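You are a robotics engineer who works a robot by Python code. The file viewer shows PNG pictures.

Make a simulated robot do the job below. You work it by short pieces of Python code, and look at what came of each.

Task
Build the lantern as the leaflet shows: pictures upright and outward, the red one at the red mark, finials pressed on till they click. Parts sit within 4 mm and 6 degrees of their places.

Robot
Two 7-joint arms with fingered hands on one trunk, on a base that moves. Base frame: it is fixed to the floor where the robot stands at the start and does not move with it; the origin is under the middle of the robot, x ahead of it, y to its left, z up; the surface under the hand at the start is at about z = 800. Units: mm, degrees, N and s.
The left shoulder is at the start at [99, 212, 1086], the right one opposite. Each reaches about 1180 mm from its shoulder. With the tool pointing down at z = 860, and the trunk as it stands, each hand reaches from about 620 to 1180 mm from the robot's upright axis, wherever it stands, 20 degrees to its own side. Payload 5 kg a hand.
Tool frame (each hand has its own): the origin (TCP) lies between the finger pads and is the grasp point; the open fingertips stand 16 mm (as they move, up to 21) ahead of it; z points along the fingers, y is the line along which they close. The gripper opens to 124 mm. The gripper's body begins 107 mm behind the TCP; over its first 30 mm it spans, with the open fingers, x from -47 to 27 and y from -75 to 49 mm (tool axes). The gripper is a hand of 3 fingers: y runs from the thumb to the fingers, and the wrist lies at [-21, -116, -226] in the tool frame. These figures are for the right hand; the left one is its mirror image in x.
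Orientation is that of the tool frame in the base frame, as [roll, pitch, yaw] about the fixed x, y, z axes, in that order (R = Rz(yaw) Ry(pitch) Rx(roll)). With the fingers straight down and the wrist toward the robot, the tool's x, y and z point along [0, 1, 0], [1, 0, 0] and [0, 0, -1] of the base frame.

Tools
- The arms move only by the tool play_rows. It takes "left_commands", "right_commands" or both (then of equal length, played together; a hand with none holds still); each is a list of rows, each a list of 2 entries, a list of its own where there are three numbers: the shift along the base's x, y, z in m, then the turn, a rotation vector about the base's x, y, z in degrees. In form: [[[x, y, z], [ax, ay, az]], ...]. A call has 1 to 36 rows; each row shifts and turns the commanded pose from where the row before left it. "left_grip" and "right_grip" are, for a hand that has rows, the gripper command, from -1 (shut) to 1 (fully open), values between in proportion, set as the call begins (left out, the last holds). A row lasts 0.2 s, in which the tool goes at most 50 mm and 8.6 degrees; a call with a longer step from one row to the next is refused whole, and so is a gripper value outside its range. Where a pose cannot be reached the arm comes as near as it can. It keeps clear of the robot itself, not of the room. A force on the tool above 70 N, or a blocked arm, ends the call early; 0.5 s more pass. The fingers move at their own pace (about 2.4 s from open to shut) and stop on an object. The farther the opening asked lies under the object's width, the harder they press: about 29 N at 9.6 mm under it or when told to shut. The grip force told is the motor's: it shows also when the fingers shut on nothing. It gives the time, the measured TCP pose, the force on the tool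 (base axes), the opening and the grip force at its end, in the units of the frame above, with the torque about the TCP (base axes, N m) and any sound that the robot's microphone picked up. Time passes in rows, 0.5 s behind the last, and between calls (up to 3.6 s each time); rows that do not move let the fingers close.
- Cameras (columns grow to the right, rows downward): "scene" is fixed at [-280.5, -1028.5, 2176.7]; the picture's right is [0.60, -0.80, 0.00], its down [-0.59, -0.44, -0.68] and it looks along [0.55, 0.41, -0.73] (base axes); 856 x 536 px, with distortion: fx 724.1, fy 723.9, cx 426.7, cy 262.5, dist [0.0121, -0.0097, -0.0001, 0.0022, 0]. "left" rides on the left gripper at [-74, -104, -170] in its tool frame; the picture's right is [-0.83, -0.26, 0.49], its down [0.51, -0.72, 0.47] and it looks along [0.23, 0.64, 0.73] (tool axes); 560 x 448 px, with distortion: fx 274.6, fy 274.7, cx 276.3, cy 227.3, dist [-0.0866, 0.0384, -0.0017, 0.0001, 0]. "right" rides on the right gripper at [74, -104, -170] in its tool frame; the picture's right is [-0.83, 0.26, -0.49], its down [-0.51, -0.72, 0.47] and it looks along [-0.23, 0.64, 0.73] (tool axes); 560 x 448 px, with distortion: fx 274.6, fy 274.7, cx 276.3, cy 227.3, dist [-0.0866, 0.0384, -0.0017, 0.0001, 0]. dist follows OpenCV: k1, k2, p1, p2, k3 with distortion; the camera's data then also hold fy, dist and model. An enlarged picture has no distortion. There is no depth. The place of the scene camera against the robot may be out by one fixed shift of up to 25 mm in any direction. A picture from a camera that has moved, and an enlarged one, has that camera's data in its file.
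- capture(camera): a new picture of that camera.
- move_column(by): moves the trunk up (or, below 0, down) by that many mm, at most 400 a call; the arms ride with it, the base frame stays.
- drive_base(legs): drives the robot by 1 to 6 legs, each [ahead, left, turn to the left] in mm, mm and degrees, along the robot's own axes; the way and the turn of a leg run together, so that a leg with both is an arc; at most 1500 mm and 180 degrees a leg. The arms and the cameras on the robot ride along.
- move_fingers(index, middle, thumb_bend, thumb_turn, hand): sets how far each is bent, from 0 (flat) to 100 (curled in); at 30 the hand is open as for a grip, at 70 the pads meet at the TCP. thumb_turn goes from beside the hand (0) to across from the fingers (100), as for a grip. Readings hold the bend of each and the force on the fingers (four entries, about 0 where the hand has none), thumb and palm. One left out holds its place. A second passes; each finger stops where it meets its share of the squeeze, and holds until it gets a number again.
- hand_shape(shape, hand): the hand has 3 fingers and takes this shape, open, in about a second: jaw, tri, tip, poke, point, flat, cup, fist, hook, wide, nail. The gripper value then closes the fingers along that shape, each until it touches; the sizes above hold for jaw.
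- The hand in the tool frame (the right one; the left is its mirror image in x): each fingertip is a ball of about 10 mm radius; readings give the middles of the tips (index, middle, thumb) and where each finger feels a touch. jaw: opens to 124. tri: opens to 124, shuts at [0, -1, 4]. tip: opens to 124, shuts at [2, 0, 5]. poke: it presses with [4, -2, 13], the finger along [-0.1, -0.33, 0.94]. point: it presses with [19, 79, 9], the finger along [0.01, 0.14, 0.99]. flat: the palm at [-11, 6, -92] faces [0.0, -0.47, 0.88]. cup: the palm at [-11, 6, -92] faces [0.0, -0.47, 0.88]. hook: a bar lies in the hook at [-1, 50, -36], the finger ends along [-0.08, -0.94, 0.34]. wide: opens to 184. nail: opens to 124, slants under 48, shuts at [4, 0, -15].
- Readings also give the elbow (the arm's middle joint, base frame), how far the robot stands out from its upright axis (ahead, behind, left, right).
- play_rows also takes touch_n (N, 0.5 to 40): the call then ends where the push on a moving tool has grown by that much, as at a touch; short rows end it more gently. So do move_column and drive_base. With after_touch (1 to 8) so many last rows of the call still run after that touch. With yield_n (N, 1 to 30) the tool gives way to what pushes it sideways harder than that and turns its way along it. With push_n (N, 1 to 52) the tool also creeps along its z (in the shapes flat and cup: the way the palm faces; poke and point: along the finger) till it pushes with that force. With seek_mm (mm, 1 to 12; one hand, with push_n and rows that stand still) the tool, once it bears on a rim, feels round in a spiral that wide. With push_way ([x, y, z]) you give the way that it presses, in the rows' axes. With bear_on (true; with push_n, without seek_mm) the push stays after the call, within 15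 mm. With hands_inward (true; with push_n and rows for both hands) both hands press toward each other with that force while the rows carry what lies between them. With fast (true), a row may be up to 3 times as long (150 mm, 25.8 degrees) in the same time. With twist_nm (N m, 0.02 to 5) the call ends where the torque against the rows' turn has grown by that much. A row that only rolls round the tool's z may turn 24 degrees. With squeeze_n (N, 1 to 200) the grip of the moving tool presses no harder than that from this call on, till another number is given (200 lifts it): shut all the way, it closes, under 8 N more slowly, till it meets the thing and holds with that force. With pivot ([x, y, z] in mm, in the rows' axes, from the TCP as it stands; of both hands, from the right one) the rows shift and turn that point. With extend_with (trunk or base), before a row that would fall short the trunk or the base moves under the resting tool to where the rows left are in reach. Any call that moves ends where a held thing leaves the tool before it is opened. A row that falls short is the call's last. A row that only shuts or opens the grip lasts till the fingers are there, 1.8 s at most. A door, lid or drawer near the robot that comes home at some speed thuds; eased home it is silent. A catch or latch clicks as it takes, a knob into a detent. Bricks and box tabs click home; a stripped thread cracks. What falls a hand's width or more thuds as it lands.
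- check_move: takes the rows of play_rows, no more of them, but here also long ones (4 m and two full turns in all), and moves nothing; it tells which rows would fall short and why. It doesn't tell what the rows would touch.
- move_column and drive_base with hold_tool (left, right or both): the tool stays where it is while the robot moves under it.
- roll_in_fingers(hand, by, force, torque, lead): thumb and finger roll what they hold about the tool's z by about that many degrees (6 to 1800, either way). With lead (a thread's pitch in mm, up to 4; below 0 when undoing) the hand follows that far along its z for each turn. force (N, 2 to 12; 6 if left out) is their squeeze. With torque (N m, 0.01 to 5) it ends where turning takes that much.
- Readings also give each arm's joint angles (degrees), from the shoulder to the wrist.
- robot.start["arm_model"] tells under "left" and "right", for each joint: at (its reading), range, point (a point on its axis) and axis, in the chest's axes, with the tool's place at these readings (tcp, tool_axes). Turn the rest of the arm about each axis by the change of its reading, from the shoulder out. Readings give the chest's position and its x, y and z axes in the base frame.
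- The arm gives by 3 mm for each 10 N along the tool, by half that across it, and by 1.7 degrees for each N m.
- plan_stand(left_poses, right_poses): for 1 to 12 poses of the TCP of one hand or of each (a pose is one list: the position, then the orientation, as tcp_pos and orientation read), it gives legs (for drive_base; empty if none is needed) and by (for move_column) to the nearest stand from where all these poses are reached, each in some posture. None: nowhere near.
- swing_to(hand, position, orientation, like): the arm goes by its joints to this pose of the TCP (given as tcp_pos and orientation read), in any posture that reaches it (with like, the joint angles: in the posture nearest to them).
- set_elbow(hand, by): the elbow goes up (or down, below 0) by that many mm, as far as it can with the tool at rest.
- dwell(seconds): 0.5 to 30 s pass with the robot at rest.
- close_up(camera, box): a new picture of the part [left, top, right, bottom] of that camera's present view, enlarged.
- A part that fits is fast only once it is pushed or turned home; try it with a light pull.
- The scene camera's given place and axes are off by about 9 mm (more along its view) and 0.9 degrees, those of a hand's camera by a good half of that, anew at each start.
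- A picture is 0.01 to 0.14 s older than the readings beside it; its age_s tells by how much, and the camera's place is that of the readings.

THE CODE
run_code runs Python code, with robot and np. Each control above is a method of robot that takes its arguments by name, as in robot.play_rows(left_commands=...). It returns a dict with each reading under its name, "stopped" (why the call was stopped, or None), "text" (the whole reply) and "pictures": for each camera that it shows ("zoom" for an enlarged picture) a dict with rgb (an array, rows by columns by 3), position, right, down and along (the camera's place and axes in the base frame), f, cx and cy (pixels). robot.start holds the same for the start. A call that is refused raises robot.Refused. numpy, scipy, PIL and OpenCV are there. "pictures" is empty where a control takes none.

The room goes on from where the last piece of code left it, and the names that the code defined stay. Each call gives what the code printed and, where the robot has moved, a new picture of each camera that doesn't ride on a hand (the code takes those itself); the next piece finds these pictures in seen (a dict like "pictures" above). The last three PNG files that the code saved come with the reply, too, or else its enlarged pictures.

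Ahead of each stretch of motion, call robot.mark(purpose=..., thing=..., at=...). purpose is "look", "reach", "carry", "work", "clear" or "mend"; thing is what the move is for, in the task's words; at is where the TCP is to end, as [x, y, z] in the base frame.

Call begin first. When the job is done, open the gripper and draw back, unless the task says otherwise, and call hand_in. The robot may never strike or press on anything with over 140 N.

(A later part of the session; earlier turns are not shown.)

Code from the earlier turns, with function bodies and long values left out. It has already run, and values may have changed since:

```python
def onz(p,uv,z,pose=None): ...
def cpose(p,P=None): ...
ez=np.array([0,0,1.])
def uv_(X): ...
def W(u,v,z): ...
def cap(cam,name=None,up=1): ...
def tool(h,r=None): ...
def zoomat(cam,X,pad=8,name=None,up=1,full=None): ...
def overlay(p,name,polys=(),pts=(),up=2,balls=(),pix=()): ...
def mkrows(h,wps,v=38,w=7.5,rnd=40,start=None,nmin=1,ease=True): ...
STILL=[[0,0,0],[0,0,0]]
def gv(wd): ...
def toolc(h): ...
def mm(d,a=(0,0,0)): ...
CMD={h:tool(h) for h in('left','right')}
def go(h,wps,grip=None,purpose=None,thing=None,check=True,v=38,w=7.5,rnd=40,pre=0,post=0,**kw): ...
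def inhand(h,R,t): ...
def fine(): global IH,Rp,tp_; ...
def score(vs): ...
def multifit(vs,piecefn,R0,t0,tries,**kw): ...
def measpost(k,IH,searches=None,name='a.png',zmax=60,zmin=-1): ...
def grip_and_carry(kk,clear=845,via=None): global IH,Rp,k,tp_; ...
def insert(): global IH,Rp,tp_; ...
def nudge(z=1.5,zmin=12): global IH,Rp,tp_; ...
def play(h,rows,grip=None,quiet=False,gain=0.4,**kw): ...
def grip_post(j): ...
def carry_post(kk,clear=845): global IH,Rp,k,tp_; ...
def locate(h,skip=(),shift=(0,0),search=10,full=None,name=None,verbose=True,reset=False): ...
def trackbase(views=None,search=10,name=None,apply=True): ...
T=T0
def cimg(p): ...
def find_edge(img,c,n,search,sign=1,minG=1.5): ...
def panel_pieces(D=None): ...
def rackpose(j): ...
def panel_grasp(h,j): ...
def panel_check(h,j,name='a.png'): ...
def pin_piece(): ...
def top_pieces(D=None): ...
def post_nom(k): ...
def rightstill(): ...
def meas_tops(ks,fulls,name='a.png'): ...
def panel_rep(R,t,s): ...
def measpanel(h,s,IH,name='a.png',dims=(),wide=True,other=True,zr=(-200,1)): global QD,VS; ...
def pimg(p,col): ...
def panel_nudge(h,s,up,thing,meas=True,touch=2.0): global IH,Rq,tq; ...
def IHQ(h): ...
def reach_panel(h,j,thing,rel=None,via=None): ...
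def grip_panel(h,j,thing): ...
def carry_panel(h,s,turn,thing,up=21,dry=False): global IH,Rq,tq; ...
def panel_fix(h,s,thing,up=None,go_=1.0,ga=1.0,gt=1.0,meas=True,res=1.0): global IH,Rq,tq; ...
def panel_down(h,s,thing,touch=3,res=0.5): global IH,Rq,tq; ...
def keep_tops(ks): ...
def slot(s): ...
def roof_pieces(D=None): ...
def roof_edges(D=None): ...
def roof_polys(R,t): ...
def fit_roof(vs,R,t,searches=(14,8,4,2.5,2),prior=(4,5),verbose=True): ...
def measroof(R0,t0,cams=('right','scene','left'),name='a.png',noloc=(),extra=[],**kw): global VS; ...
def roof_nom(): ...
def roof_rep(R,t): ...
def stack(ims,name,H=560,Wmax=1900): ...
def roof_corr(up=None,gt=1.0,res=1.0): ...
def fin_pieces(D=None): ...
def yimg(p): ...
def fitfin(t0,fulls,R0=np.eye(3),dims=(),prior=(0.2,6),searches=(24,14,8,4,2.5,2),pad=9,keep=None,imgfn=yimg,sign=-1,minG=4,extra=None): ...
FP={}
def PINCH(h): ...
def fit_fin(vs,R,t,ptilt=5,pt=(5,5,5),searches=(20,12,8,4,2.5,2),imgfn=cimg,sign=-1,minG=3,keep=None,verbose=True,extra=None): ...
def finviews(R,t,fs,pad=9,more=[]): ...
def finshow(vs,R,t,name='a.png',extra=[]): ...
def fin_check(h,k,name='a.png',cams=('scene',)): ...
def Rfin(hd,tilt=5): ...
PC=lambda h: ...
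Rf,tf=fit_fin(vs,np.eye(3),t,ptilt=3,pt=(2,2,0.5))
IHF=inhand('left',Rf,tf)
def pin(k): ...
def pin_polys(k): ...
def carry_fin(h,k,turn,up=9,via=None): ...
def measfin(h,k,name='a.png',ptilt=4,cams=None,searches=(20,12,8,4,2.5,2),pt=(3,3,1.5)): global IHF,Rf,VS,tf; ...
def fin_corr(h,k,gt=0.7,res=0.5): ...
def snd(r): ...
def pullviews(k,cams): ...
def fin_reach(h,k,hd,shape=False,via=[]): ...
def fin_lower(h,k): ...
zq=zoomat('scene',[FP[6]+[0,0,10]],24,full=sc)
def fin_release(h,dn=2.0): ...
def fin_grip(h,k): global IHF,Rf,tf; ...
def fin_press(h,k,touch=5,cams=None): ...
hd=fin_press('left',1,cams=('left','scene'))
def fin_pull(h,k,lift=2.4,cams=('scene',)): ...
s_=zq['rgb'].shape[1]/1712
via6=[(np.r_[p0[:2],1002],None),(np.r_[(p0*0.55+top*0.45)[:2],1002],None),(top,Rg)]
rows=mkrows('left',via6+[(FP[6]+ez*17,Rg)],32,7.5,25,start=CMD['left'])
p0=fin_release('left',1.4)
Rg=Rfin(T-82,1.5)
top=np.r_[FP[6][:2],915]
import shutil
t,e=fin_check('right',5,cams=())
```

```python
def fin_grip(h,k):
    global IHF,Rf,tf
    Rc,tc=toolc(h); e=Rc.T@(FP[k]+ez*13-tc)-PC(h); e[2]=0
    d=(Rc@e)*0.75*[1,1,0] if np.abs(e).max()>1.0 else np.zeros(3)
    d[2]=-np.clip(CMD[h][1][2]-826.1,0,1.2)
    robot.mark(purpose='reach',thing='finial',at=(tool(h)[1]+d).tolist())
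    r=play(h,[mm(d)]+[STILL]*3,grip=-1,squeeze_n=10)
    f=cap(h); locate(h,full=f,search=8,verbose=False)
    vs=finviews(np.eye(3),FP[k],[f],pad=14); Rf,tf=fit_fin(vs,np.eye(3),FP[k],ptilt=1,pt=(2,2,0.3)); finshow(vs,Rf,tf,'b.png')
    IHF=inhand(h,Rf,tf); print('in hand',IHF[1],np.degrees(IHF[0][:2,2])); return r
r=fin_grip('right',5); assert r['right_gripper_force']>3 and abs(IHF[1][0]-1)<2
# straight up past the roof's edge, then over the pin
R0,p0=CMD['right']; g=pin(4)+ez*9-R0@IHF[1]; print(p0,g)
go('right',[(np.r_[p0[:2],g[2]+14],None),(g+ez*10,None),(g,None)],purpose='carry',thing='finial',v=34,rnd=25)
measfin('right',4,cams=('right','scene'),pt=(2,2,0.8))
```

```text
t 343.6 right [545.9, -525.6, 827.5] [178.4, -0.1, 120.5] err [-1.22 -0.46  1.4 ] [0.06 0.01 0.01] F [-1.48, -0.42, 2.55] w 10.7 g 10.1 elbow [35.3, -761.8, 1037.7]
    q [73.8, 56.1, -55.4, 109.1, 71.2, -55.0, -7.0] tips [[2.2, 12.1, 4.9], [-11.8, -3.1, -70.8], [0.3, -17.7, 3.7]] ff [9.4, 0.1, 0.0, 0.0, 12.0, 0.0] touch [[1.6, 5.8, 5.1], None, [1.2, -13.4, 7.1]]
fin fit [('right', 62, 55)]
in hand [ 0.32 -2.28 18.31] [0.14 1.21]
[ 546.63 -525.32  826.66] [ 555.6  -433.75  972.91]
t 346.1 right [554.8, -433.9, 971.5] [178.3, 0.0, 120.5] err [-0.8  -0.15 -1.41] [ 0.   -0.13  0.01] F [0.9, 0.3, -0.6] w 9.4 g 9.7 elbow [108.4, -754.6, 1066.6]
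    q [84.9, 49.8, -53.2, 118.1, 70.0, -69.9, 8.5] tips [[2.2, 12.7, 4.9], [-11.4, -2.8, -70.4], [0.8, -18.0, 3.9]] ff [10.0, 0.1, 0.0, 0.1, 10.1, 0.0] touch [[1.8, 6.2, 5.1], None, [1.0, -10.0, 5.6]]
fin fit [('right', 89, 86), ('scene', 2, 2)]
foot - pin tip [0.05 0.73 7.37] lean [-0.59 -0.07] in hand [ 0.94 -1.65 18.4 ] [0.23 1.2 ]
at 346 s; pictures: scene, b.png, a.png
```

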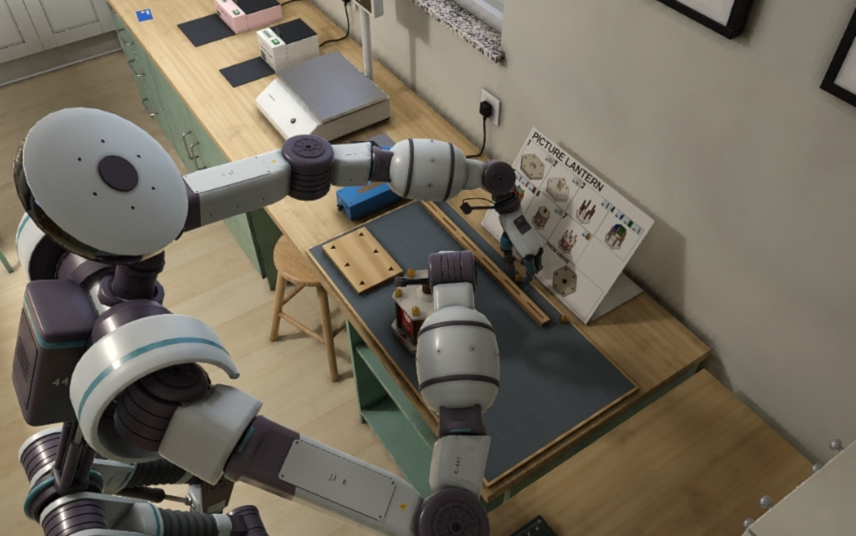

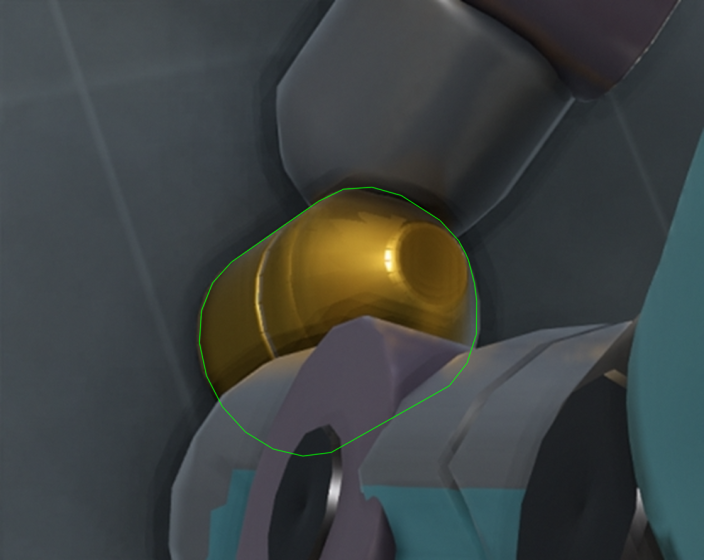

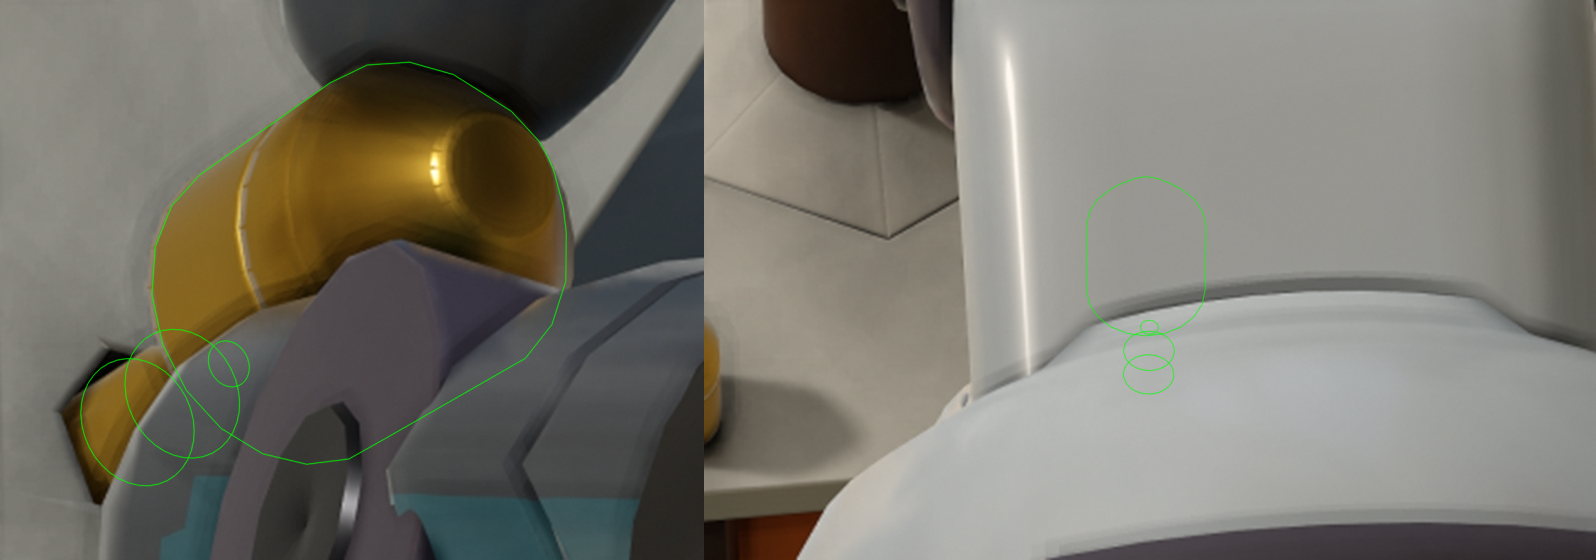

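```python
hd=fin_press('right',4,cams=('right',))
if hd=='snap': A,B=fin_pull('right',4,cams=('right',))
```

```text
t 348.2 right [555.8, -433.9, 953.6] [178.1, 0.1, 120.6] err [0.76 0.67 2.26] [ 0.04 -0.48  0.1 ] F [-0.6, -0.5, 4.0] w 9.4 g 9.7 elbow [104.2, -753.6, 1061.0]
    q [84.4, 50.3, -54.7, 117.8, 69.2, -67.9, 8.3] tips [[2.2, 12.7, 4.9], [-11.4, -2.8, -70.4], [0.8, -18.0, 3.9]] ff [10.3, 0.1, 0.0, 0.0, 10.9, 0.0] touch [[1.9, 5.8, 5.4], None, [0.9, -9.7, 4.5]]
    STOP None {'heard': 'snap'}
[('heard', 'snap')] []
down 17.899999999999977 of 17.368241513316548
fin fit [('right', 88, 81)]
foot - pin tip [  1.31   0.56 -11.08] lean [0.98 0.4 ] in hand [ 0.26 -0.02 18.54] [-0.23  2.84]
t 349.4 right [555.6, -433.9, 954.0] [178.3, 0.1, 120.5] err [ 0.25  0.4  -1.32] [-0.08 -0.11 -0.04] F [-0.24, -0.32, 1.3] w 9.4 g 10.0 elbow [109.4, -754.6, 1062.9]
    q [84.5, 50.3, -54.7, 117.9, 69.2, -68.1, 8.4] tips [[2.2, 12.7, 4.9], [-11.4, -2.8, -70.4], [0.8, -18.0, 3.9]] ff [9.9, 0.0, 0.0, 0.0, 10.2, 0.1] touch [[2.0, 5.2, 4.3], None, [0.3, -9.9, 5.0]]
[] []
rose 0.39999999999997726
at 349 s; pictures: scene, c.png, a.png
```

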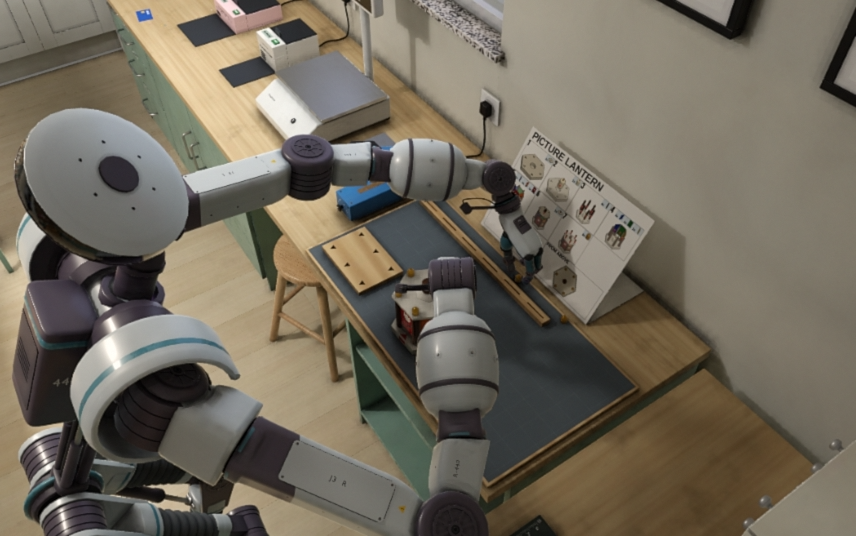

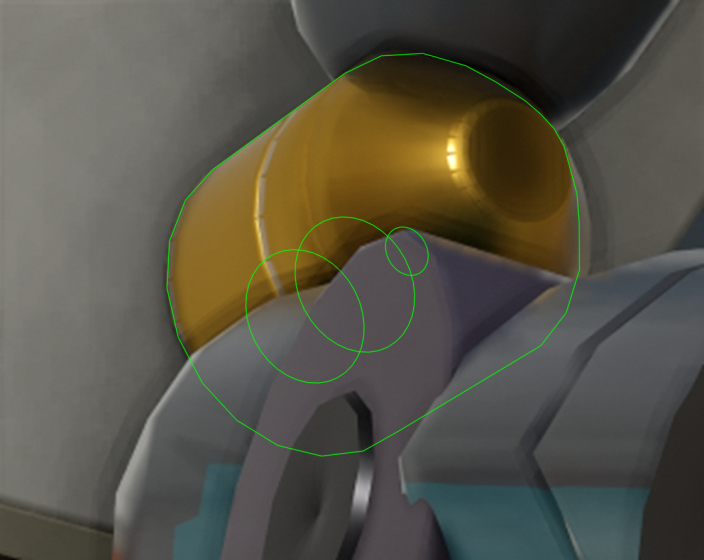

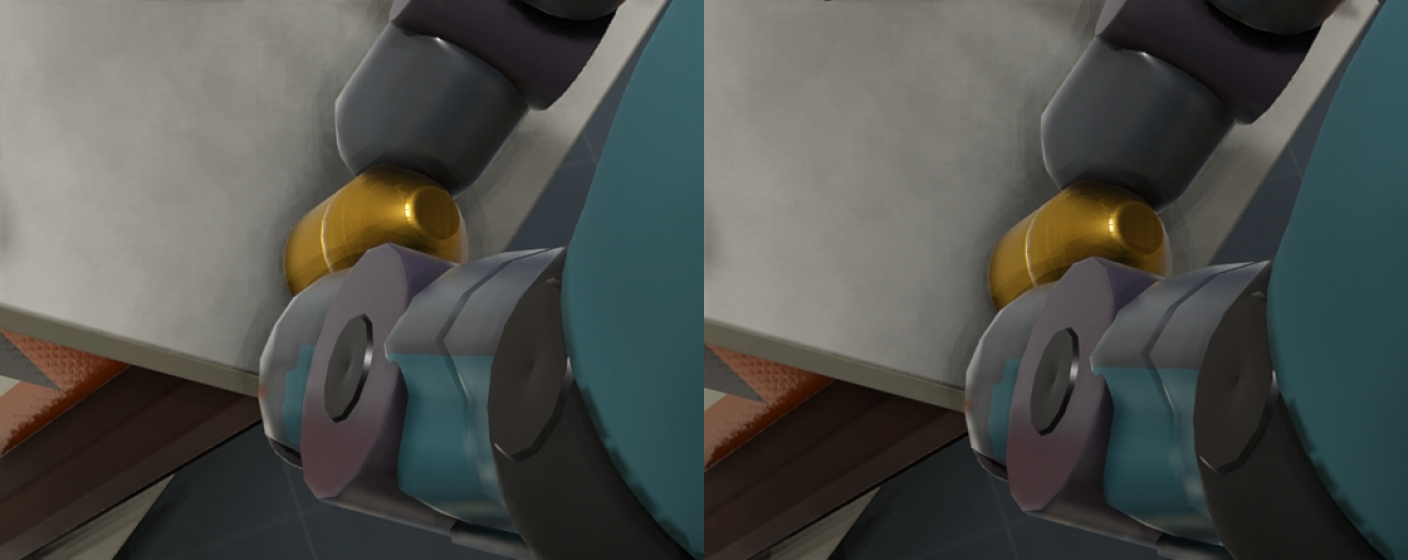

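```python
A,B=fin_pull('right',4,lift=2.0,cams=('right',))
```

```text
t 350.4 right [555.6, -435.2, 954.2] [178.3, 0.1, 120.5] err [ 0.15 -1.06 -2.59] [-0.05 -0.07 -0.02] F [-0.03, 0.1, -1.57] w 9.3 g 10.1 elbow [109.4, -754.6, 1062.9]
    q [84.5, 50.3, -54.6, 117.9, 69.3, -68.1, 8.4] tips [[2.2, 12.7, 4.9], [-11.4, -2.8, -70.4], [0.8, -18.0, 3.9]] ff [9.5, 0.0, 0.1, 0.1, 9.8, 0.1] touch [[1.8, 6.2, 5.4], None, [1.9, -10.3, 5.0]]
[] []
rose 0.20000000000004547
at 350 s; pictures: scene, a.png
```

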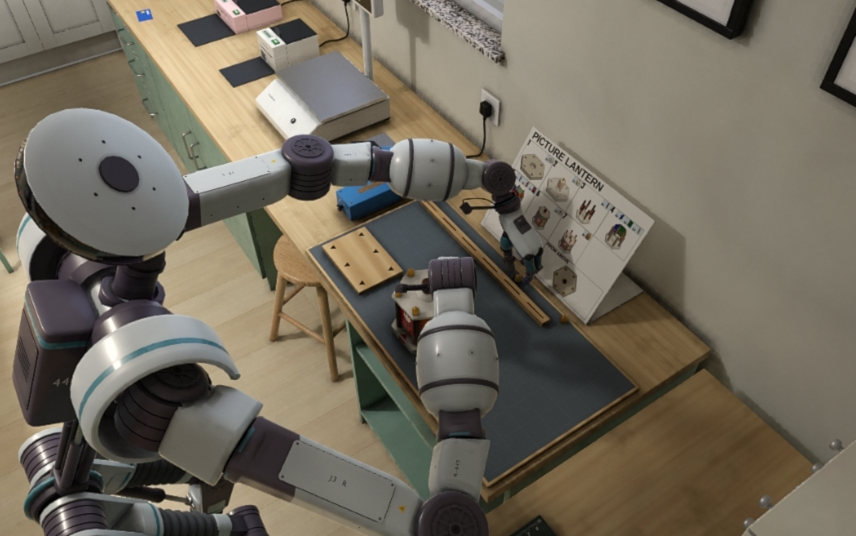

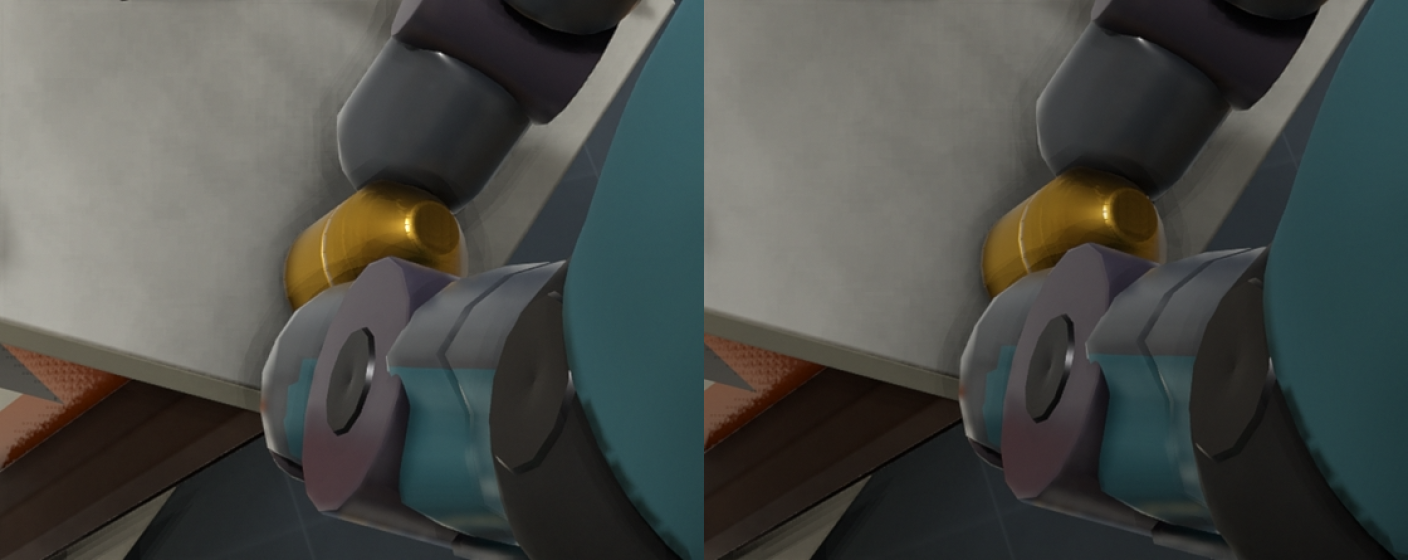

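```python
p0=fin_release('right',2.0); Rg=Rfin(T+78,1.5); top=np.r_[FP[3][:2],915]
t=fin_reach('right',3,T+78,via=[(np.r_[p0[:2],1000],None),(W(790,-305,995),None),(top,Rg)])
shutil.copy('a.png','c.png')
t,e=fin_check('left',6,cams=()); FP[6]=t
fin_lower('left',6)
```

```text
t 351.1 right [556.0, -433.2, 954.6] [178.2, 0.1, 120.6] err [0.49 1.37 0.84] [ 0.02 -0.13  0.09] F [0.0, -0.2, -0.2] w 9.3 g 10.3 elbow [106.0, -753.5, 1061.2]
    q [84.4, 50.3, -54.6, 117.9, 69.2, -68.0, 8.3] tips [[2.2, 12.7, 4.9], [-11.4, -2.8, -70.4], [0.8, -18.0, 3.9]] ff [9.9, 0.0, 0.0, 0.0, 10.0, 0.0] touch [[2.1, 6.2, 4.7], None, [1.3, -9.8, 5.3]]
[] []
t 356.2 right [782.3, -621.9, 834.8] [178.7, -0.2, 148.5] err [ 1.68 -0.44 -0.41] [-0.07  0.28  0.09] F [-0.4, 0.6, 0.0] w 28.1 g 0.1 elbow [308.7, -616.2, 1076.8]
    q [96.3, 22.0, -52.3, 37.6, 91.6, -78.1, -73.7] tips [[0.8, 25.6, 4.8], [-12.6, -4.2, -57.0], [0.0, -26.8, 3.1]] ff [0.1, 0.0, 0.0, 0.0, 0.0, 0.1] touch None
fin fit [('right', 99, 89)]
finial [ 780.37 -620.4   809.01] off map [0.67 0.84 0.01] foot in tool [ 1.26  0.3  25.69]
fin fit [('left', 102, 94)]
finial [ 827.82 -463.25  809.02] off map [ 0.09 -0.1   0.01] foot in tool [ 0.67 -1.66 26.17]
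t 357.2 left [829.3, -464.2, 826.7] [178.4, 0.2, -11.3] err [ 0.12 -0.46  0.45] [-0.03  0.17  0.17] F [0.1, 0.3, 0.8] w 29.0 g 0.1 elbow [565.1, -47.2, 1137.4]
    q [107.7, 10.1, -93.3, 38.4, 122.9, -58.3, -65.8] tips [[-1.9, 24.5, 4.7], [12.5, -3.7, -56.3], [0.5, -25.5, 3.8]] ff [0.0, 0.0, 0.0, 0.1, 0.0, 0.0] touch None
fin fit [('left', 112, 109)]
finial [ 828.33 -463.73  809.04] off map [ 0.51 -0.48  0.01] foot in tool [-0.19  0.07 17.42]
tips over mat 13.4 13.0 axis off pinch (tool) [0.46 0.92 0.18]
at 357 s; pictures: scene, c.png, a.png
```

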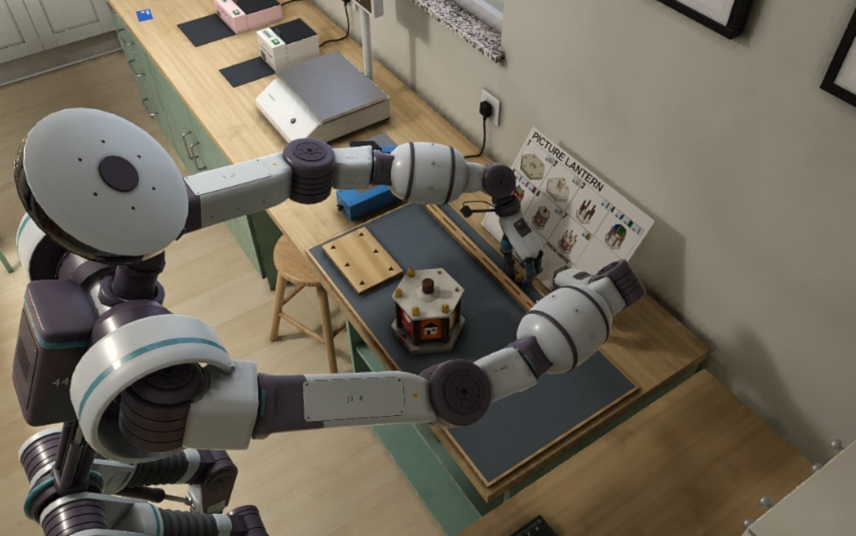

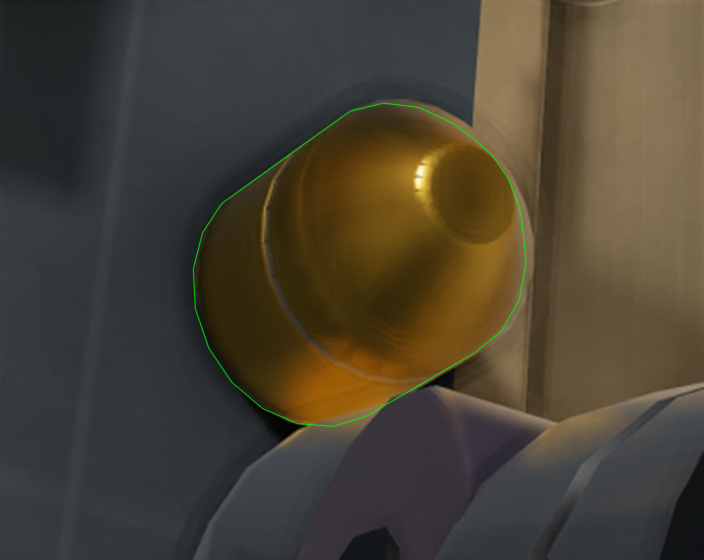

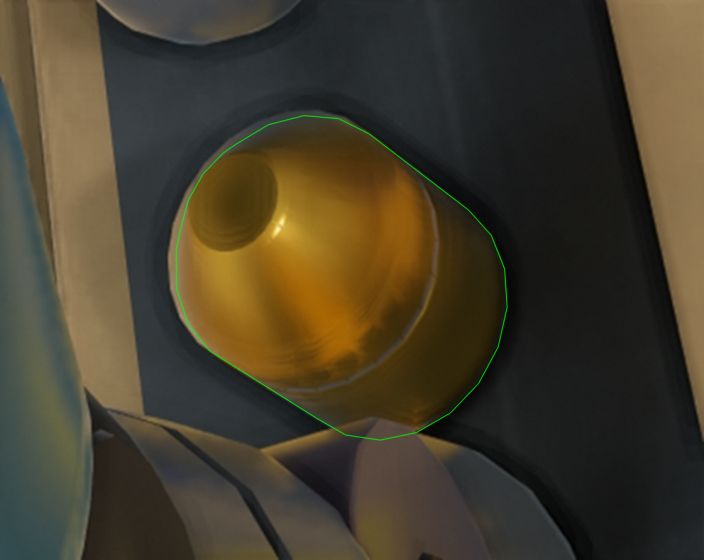

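```python
r=fin_grip('left',6); assert r['left_gripper_force']>3 and abs(IHF[1][0]+1)<2
r=carry_fin('left',0,18); measfin('left',0,cams=('left','scene'),pt=(2,2,1.0))
```

```text
t 359.3 left [828.4, -463.6, 825.8] [178.4, 0.1, -11.3] err [-0.83  0.32 -0.3 ] [-0.04  0.    0.1 ] F [0.12, 0.19, 0.77] w 9.2 g 10.1 elbow [562.6, -43.4, 1137.1]
    q [107.7, 10.1, -93.3, 38.4, 122.9, -58.3, -65.9] tips [[-4.3, 12.5, 4.9], [13.2, -4.1, -69.9], [0.1, -17.5, 3.3]] ff [9.6, 0.1, 0.0, 0.0, 10.3, 0.0] touch [[-3.4, 6.4, 4.8], None, [0.0, -9.2, 5.4]]
fin fit [('left', 51, 49)]
in hand [ 0.26 -2.75 16.89] [-0.46  1.89]
t 362.0 left [639.6, -357.3, 970.8] [178.3, -0.2, 6.7] err [ 1.7   1.96 -0.7 ] [-0.09 -0.31  0.06] F [0.0, 0.1, 0.6] w 9.3 g 9.7 elbow [560.9, 183.7, 1311.9]
    q [132.2, 37.7, -112.6, 104.8, 96.4, -35.2, 1.4] tips [[-3.0, 13.5, 5.4], [13.4, -2.9, -71.7], [-0.6, -18.3, 3.1]] ff [10.6, 0.0, 0.0, 0.0, 10.7, 0.0] touch [[-3.4, 5.6, 5.4], None, [-0.6, -9.8, 3.5]]
fin fit [('left', 60, 51), ('scene', 29, 22)]
foot - pin tip [0.   1.4  7.97] lean [-1.85 -5.02] in hand [-0.53 -1.62 16.93] [-2.33  6.39]
at 362 s; pictures: scene, b.png, a.png
```

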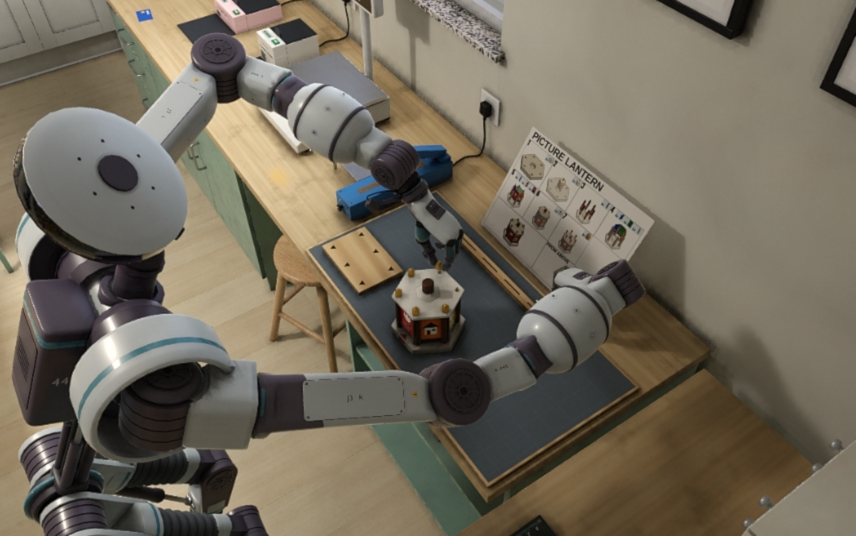

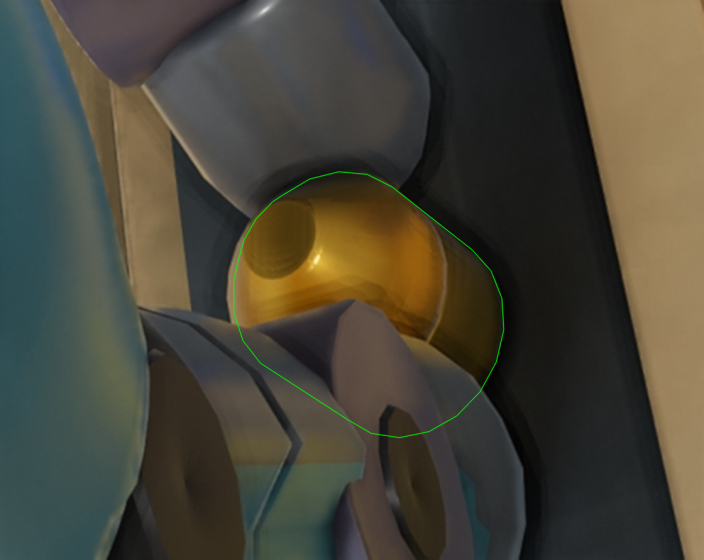

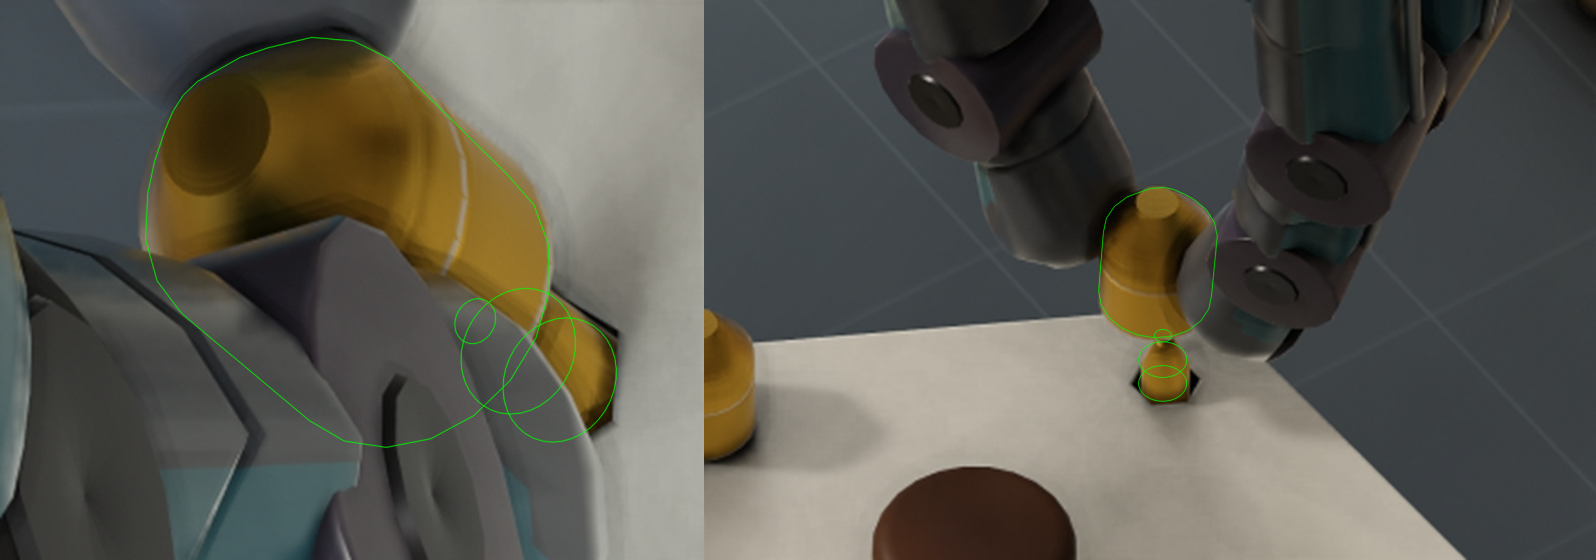

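```python
Rf,tf=fit_fin(VS,np.eye(3),tf,ptilt=0.6,pt=(2,2,1.0),searches=(8,4,2.5,2)); finshow(VS,Rf,tf,'a.png',pin_polys(0)); IHF=inhand('left',Rf,tf)
print(tf-pin(0),np.degrees(Rf[:2,2]),IHF[1]); print(fin_corr('left',0,gt=0.3))
```

```text
fin fit [('left', 45, 34), ('scene', 30, 28)]
[0.04 0.56 7.22] [0.01 0.07] [-0.6  -0.8  17.72]
(array([ 0.47,  0.02, -0.  ]), array([ 0.02, -0.  ,  0.  ]), array([0.04, 0.56, 7.22]))
at 362 s; pictures: a.png
```

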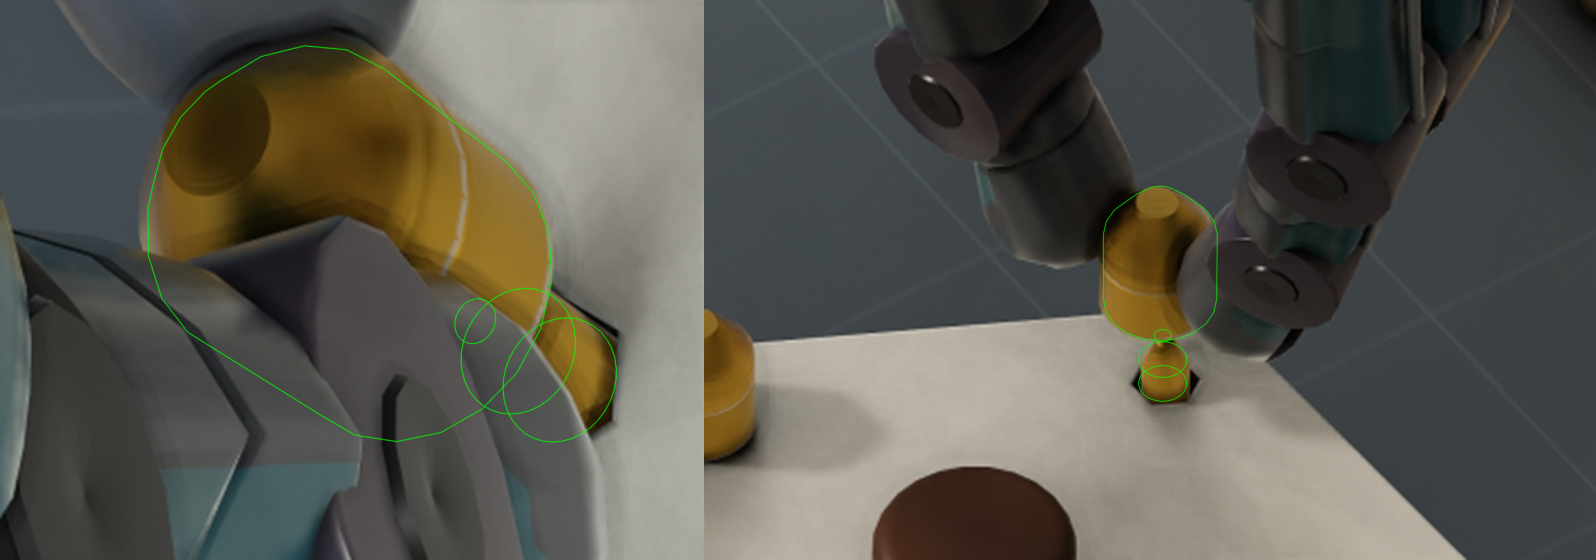

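```python
tf=pin(0)+np.array([0.3,1.3,8.3])
hd=fin_press('left',0,cams=('left','scene'))
```

```text
t 364.7 left [638.4, -360.1, 953.0] [178.4, -0.1, 6.7] err [-0.39 -0.91  4.78] [ 0.02 -0.08  0.04] F [-1.1, 0.6, 0.6] w 9.0 g 9.9 elbow [565.9, 180.4, 1300.2]
    q [130.6, 37.3, -112.7, 104.2, 95.0, -34.6, 1.7] tips [[-3.0, 13.5, 5.4], [13.4, -2.9, -71.7], [-0.9, -17.9, 3.9]] ff [9.6, 0.0, 0.1, 0.0, 11.2, 0.0] touch [[-1.6, 5.5, 4.9], None, [-1.8, -11.2, 5.8]]
    STOP stopped in row 10 (left hand): the force on the tool changed by as much as was asked; the commanded pose now lies on the row's line, as far along as the tool got {'heard': 'snap'}
[('heard', 'snap')] []
down 17.799999999999955 of 18.299999999999955
fin fit [('left', 89, 86), ('scene', 35, 27)]
foot - pin tip [ -0.53  -1.54 -10.07] lean [-0.79 -0.11] in hand [ 0.32 -1.9  17.38] [-0.82  1.59]
at 365 s; pictures: scene, c.png
```

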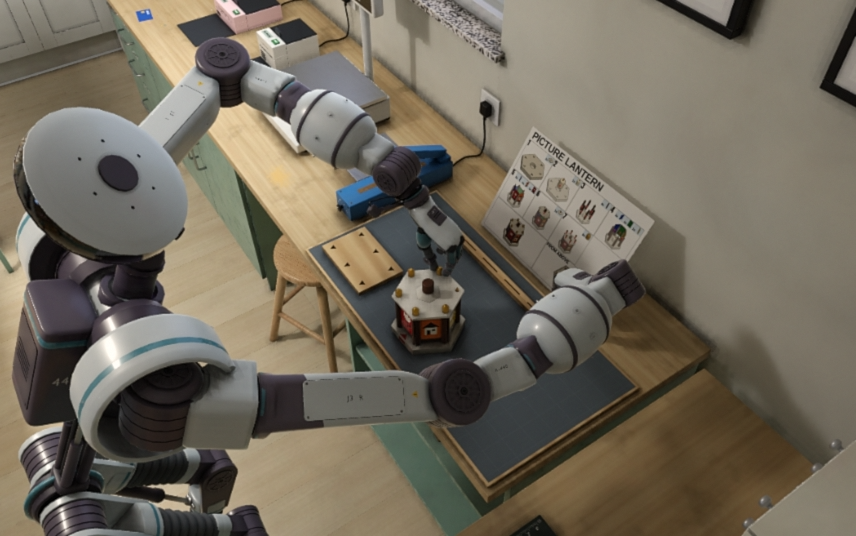

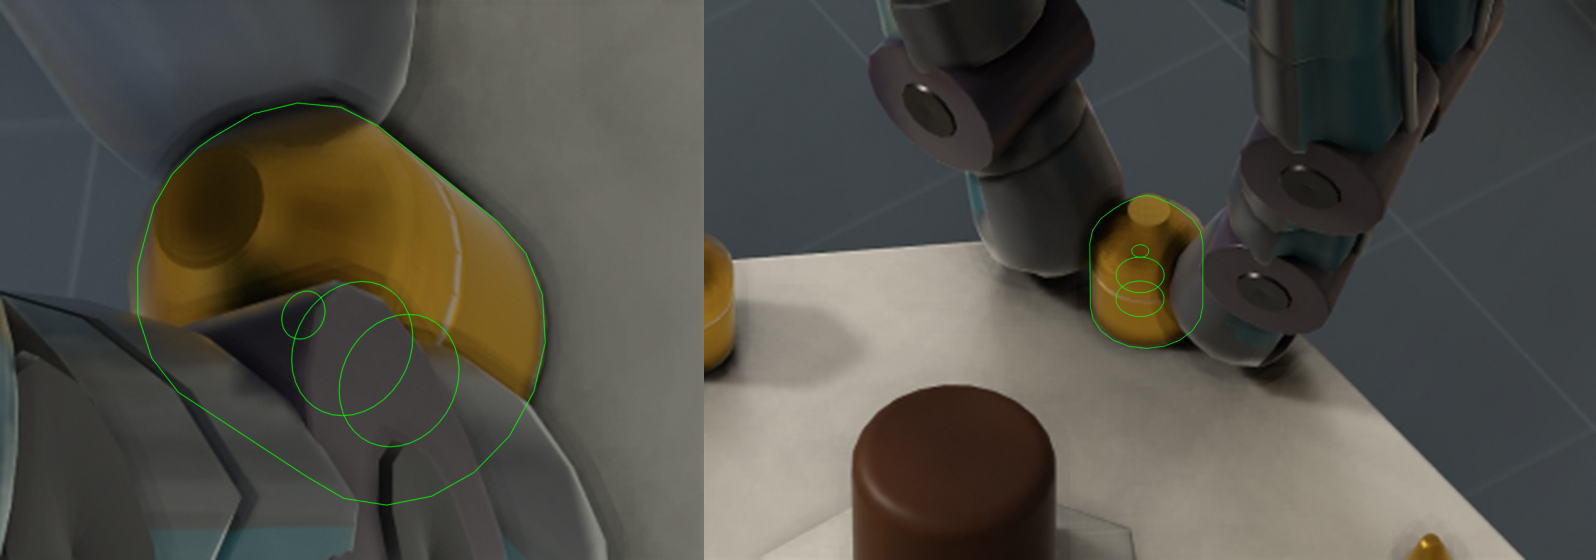

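```python
A,B=fin_pull('left',0,lift=2.6)
```

```text
t 365.7 left [639.1, -360.5, 954.1] [178.4, -0.1, 6.7] err [ 0.47 -0.94 -1.5 ] [ 0.02 -0.08  0.04] F [-0.46, 0.7, -2.22] w 8.9 g 9.7 elbow [565.7, 179.9, 1297.6]
    q [130.7, 37.3, -112.6, 104.3, 95.0, -34.6, 1.7] tips [[-3.0, 13.5, 5.4], [13.4, -2.9, -71.7], [-0.9, -17.9, 3.9]] ff [9.4, 0.0, 0.0, 0.1, 9.5, 0.1] touch [[-2.5, 5.4, 5.0], None, [-2.1, -9.8, 3.9]]
[] []
rose 1.1000000000000227
at 366 s; pictures: scene, a.png
```

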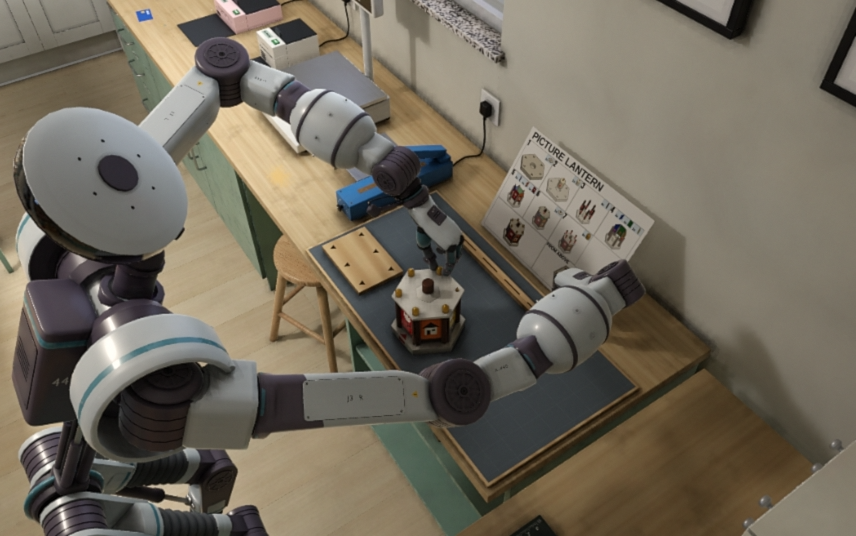

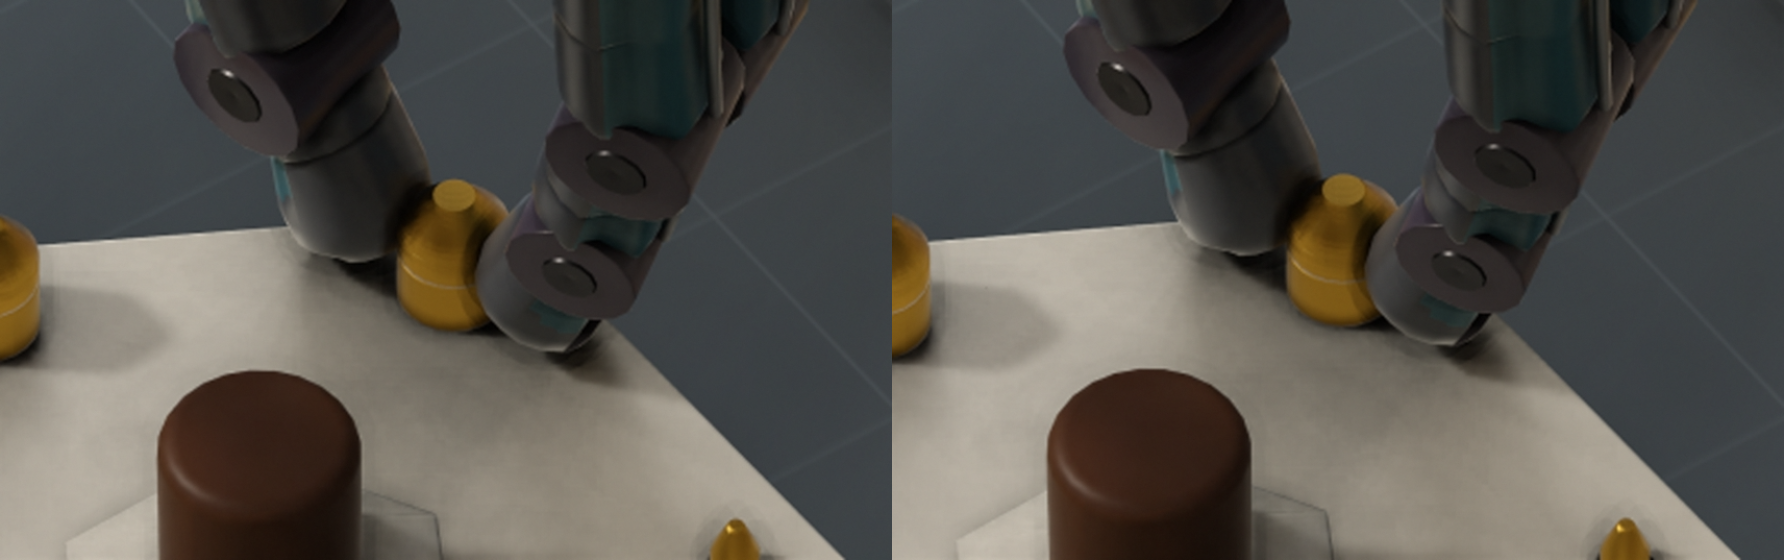

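```python
p0=fin_release('left',2.0)
go('left',[(np.r_[p0[:2],1002],None),(W(790,130,1010),T-78)],purpose='clear',thing='finial',rnd=20,v=36)
sc=cap('scene'); trackbase(search=5); pl=cap('left'); locate('left',full=pl,search=8)
X=[pin(k)+[0,0,z] for k in range(6) for z in(-18,14)]
stack([overlay(zoomat(f['cam'],X,6,full=f),None,sum([pin_polys(k) for k in range(6)],[]),up=2) for f in (sc,pl)],'c.png',H=700)
t,e=fin_check('right',3,cams=()); FP[3]=t
fin_lower('right',3)
```

```text
t 366.4 left [638.1, -360.2, 954.1] [178.4, -0.1, 6.7] err [-0.72 -0.27  1.1 ] [ 0.01 -0.05  0.02] F [-0.3, -0.7, -0.9] w 8.9 g 10.1 elbow [568.6, 179.2, 1299.1]
    q [130.5, 37.3, -112.6, 104.3, 94.9, -34.6, 1.7] tips [[-3.0, 13.5, 5.4], [13.4, -2.9, -71.7], [-0.9, -17.9, 3.9]] ff [9.4, 0.1, 0.0, 0.0, 10.3, 0.1] touch [[-2.5, 5.5, 4.4], None, [-1.8, -10.6, 5.2]]
[] []
t 370.6 left [786.5, -141.4, 1010.3] [180.0, 0.2, -7.8] err [-1.37  0.94  0.3 ] [ 0.03  0.2  -0.21] F [0.3, 0.2, 0.0] w 31.9 g 0.0 elbow [526.5, 296.6, 1259.8]
    q [125.5, 52.6, -99.9, 85.4, 123.9, -61.8, -53.7] tips [[-2.3, 25.0, 5.2], [12.1, -5.1, -57.2], [-0.1, -26.0, 3.5]] ff [0.0, 0.0, 0.0, 0.0, 0.0, 0.1] touch None
base moved by [-0.15 -0.04 -0.04] now [ 573.39 -371.46  -17.37] 131 120 0.38
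  located left154 162 158 [0.04 0.03 0.03 0.09 0.54 0.3 ] rms 0.23
fin fit [('right', 93, 78)]
finial [ 780.22 -620.23  809.02] off map [-0.14  0.16  0.01] foot in tool [ 1.29  0.19 25.88]
t 371.9 right [782.5, -620.7, 827.3] [178.7, -0.2, 148.5] err [ 0.37 -0.11  1.15] [-0.04  0.17  0.05] F [-0.1, 0.2, 1.4] w 28.1 g 0.0 elbow [312.1, -616.4, 1077.0]
    q [96.1, 21.6, -52.6, 36.6, 91.8, -77.5, -74.5] tips [[0.8, 25.6, 4.8], [-12.6, -4.2, -57.0], [0.0, -26.8, 3.1]] ff [0.0, 0.1, 0.0, 0.0, 0.9, 0.0] touch [None, None, [4.9, -30.8, 17.5]]
fin fit [('right', 118, 115)]
finial [ 779.56 -622.54  809.03] off map [-0.66 -2.3   0.01] foot in tool [ 1.7  -3.57 18.2 ]
tips over mat 14.1 14.6 axis off pinch (tool) [ 1.34 -2.67  1.25]
at 372 s; pictures: scene, c.png, a.png
```

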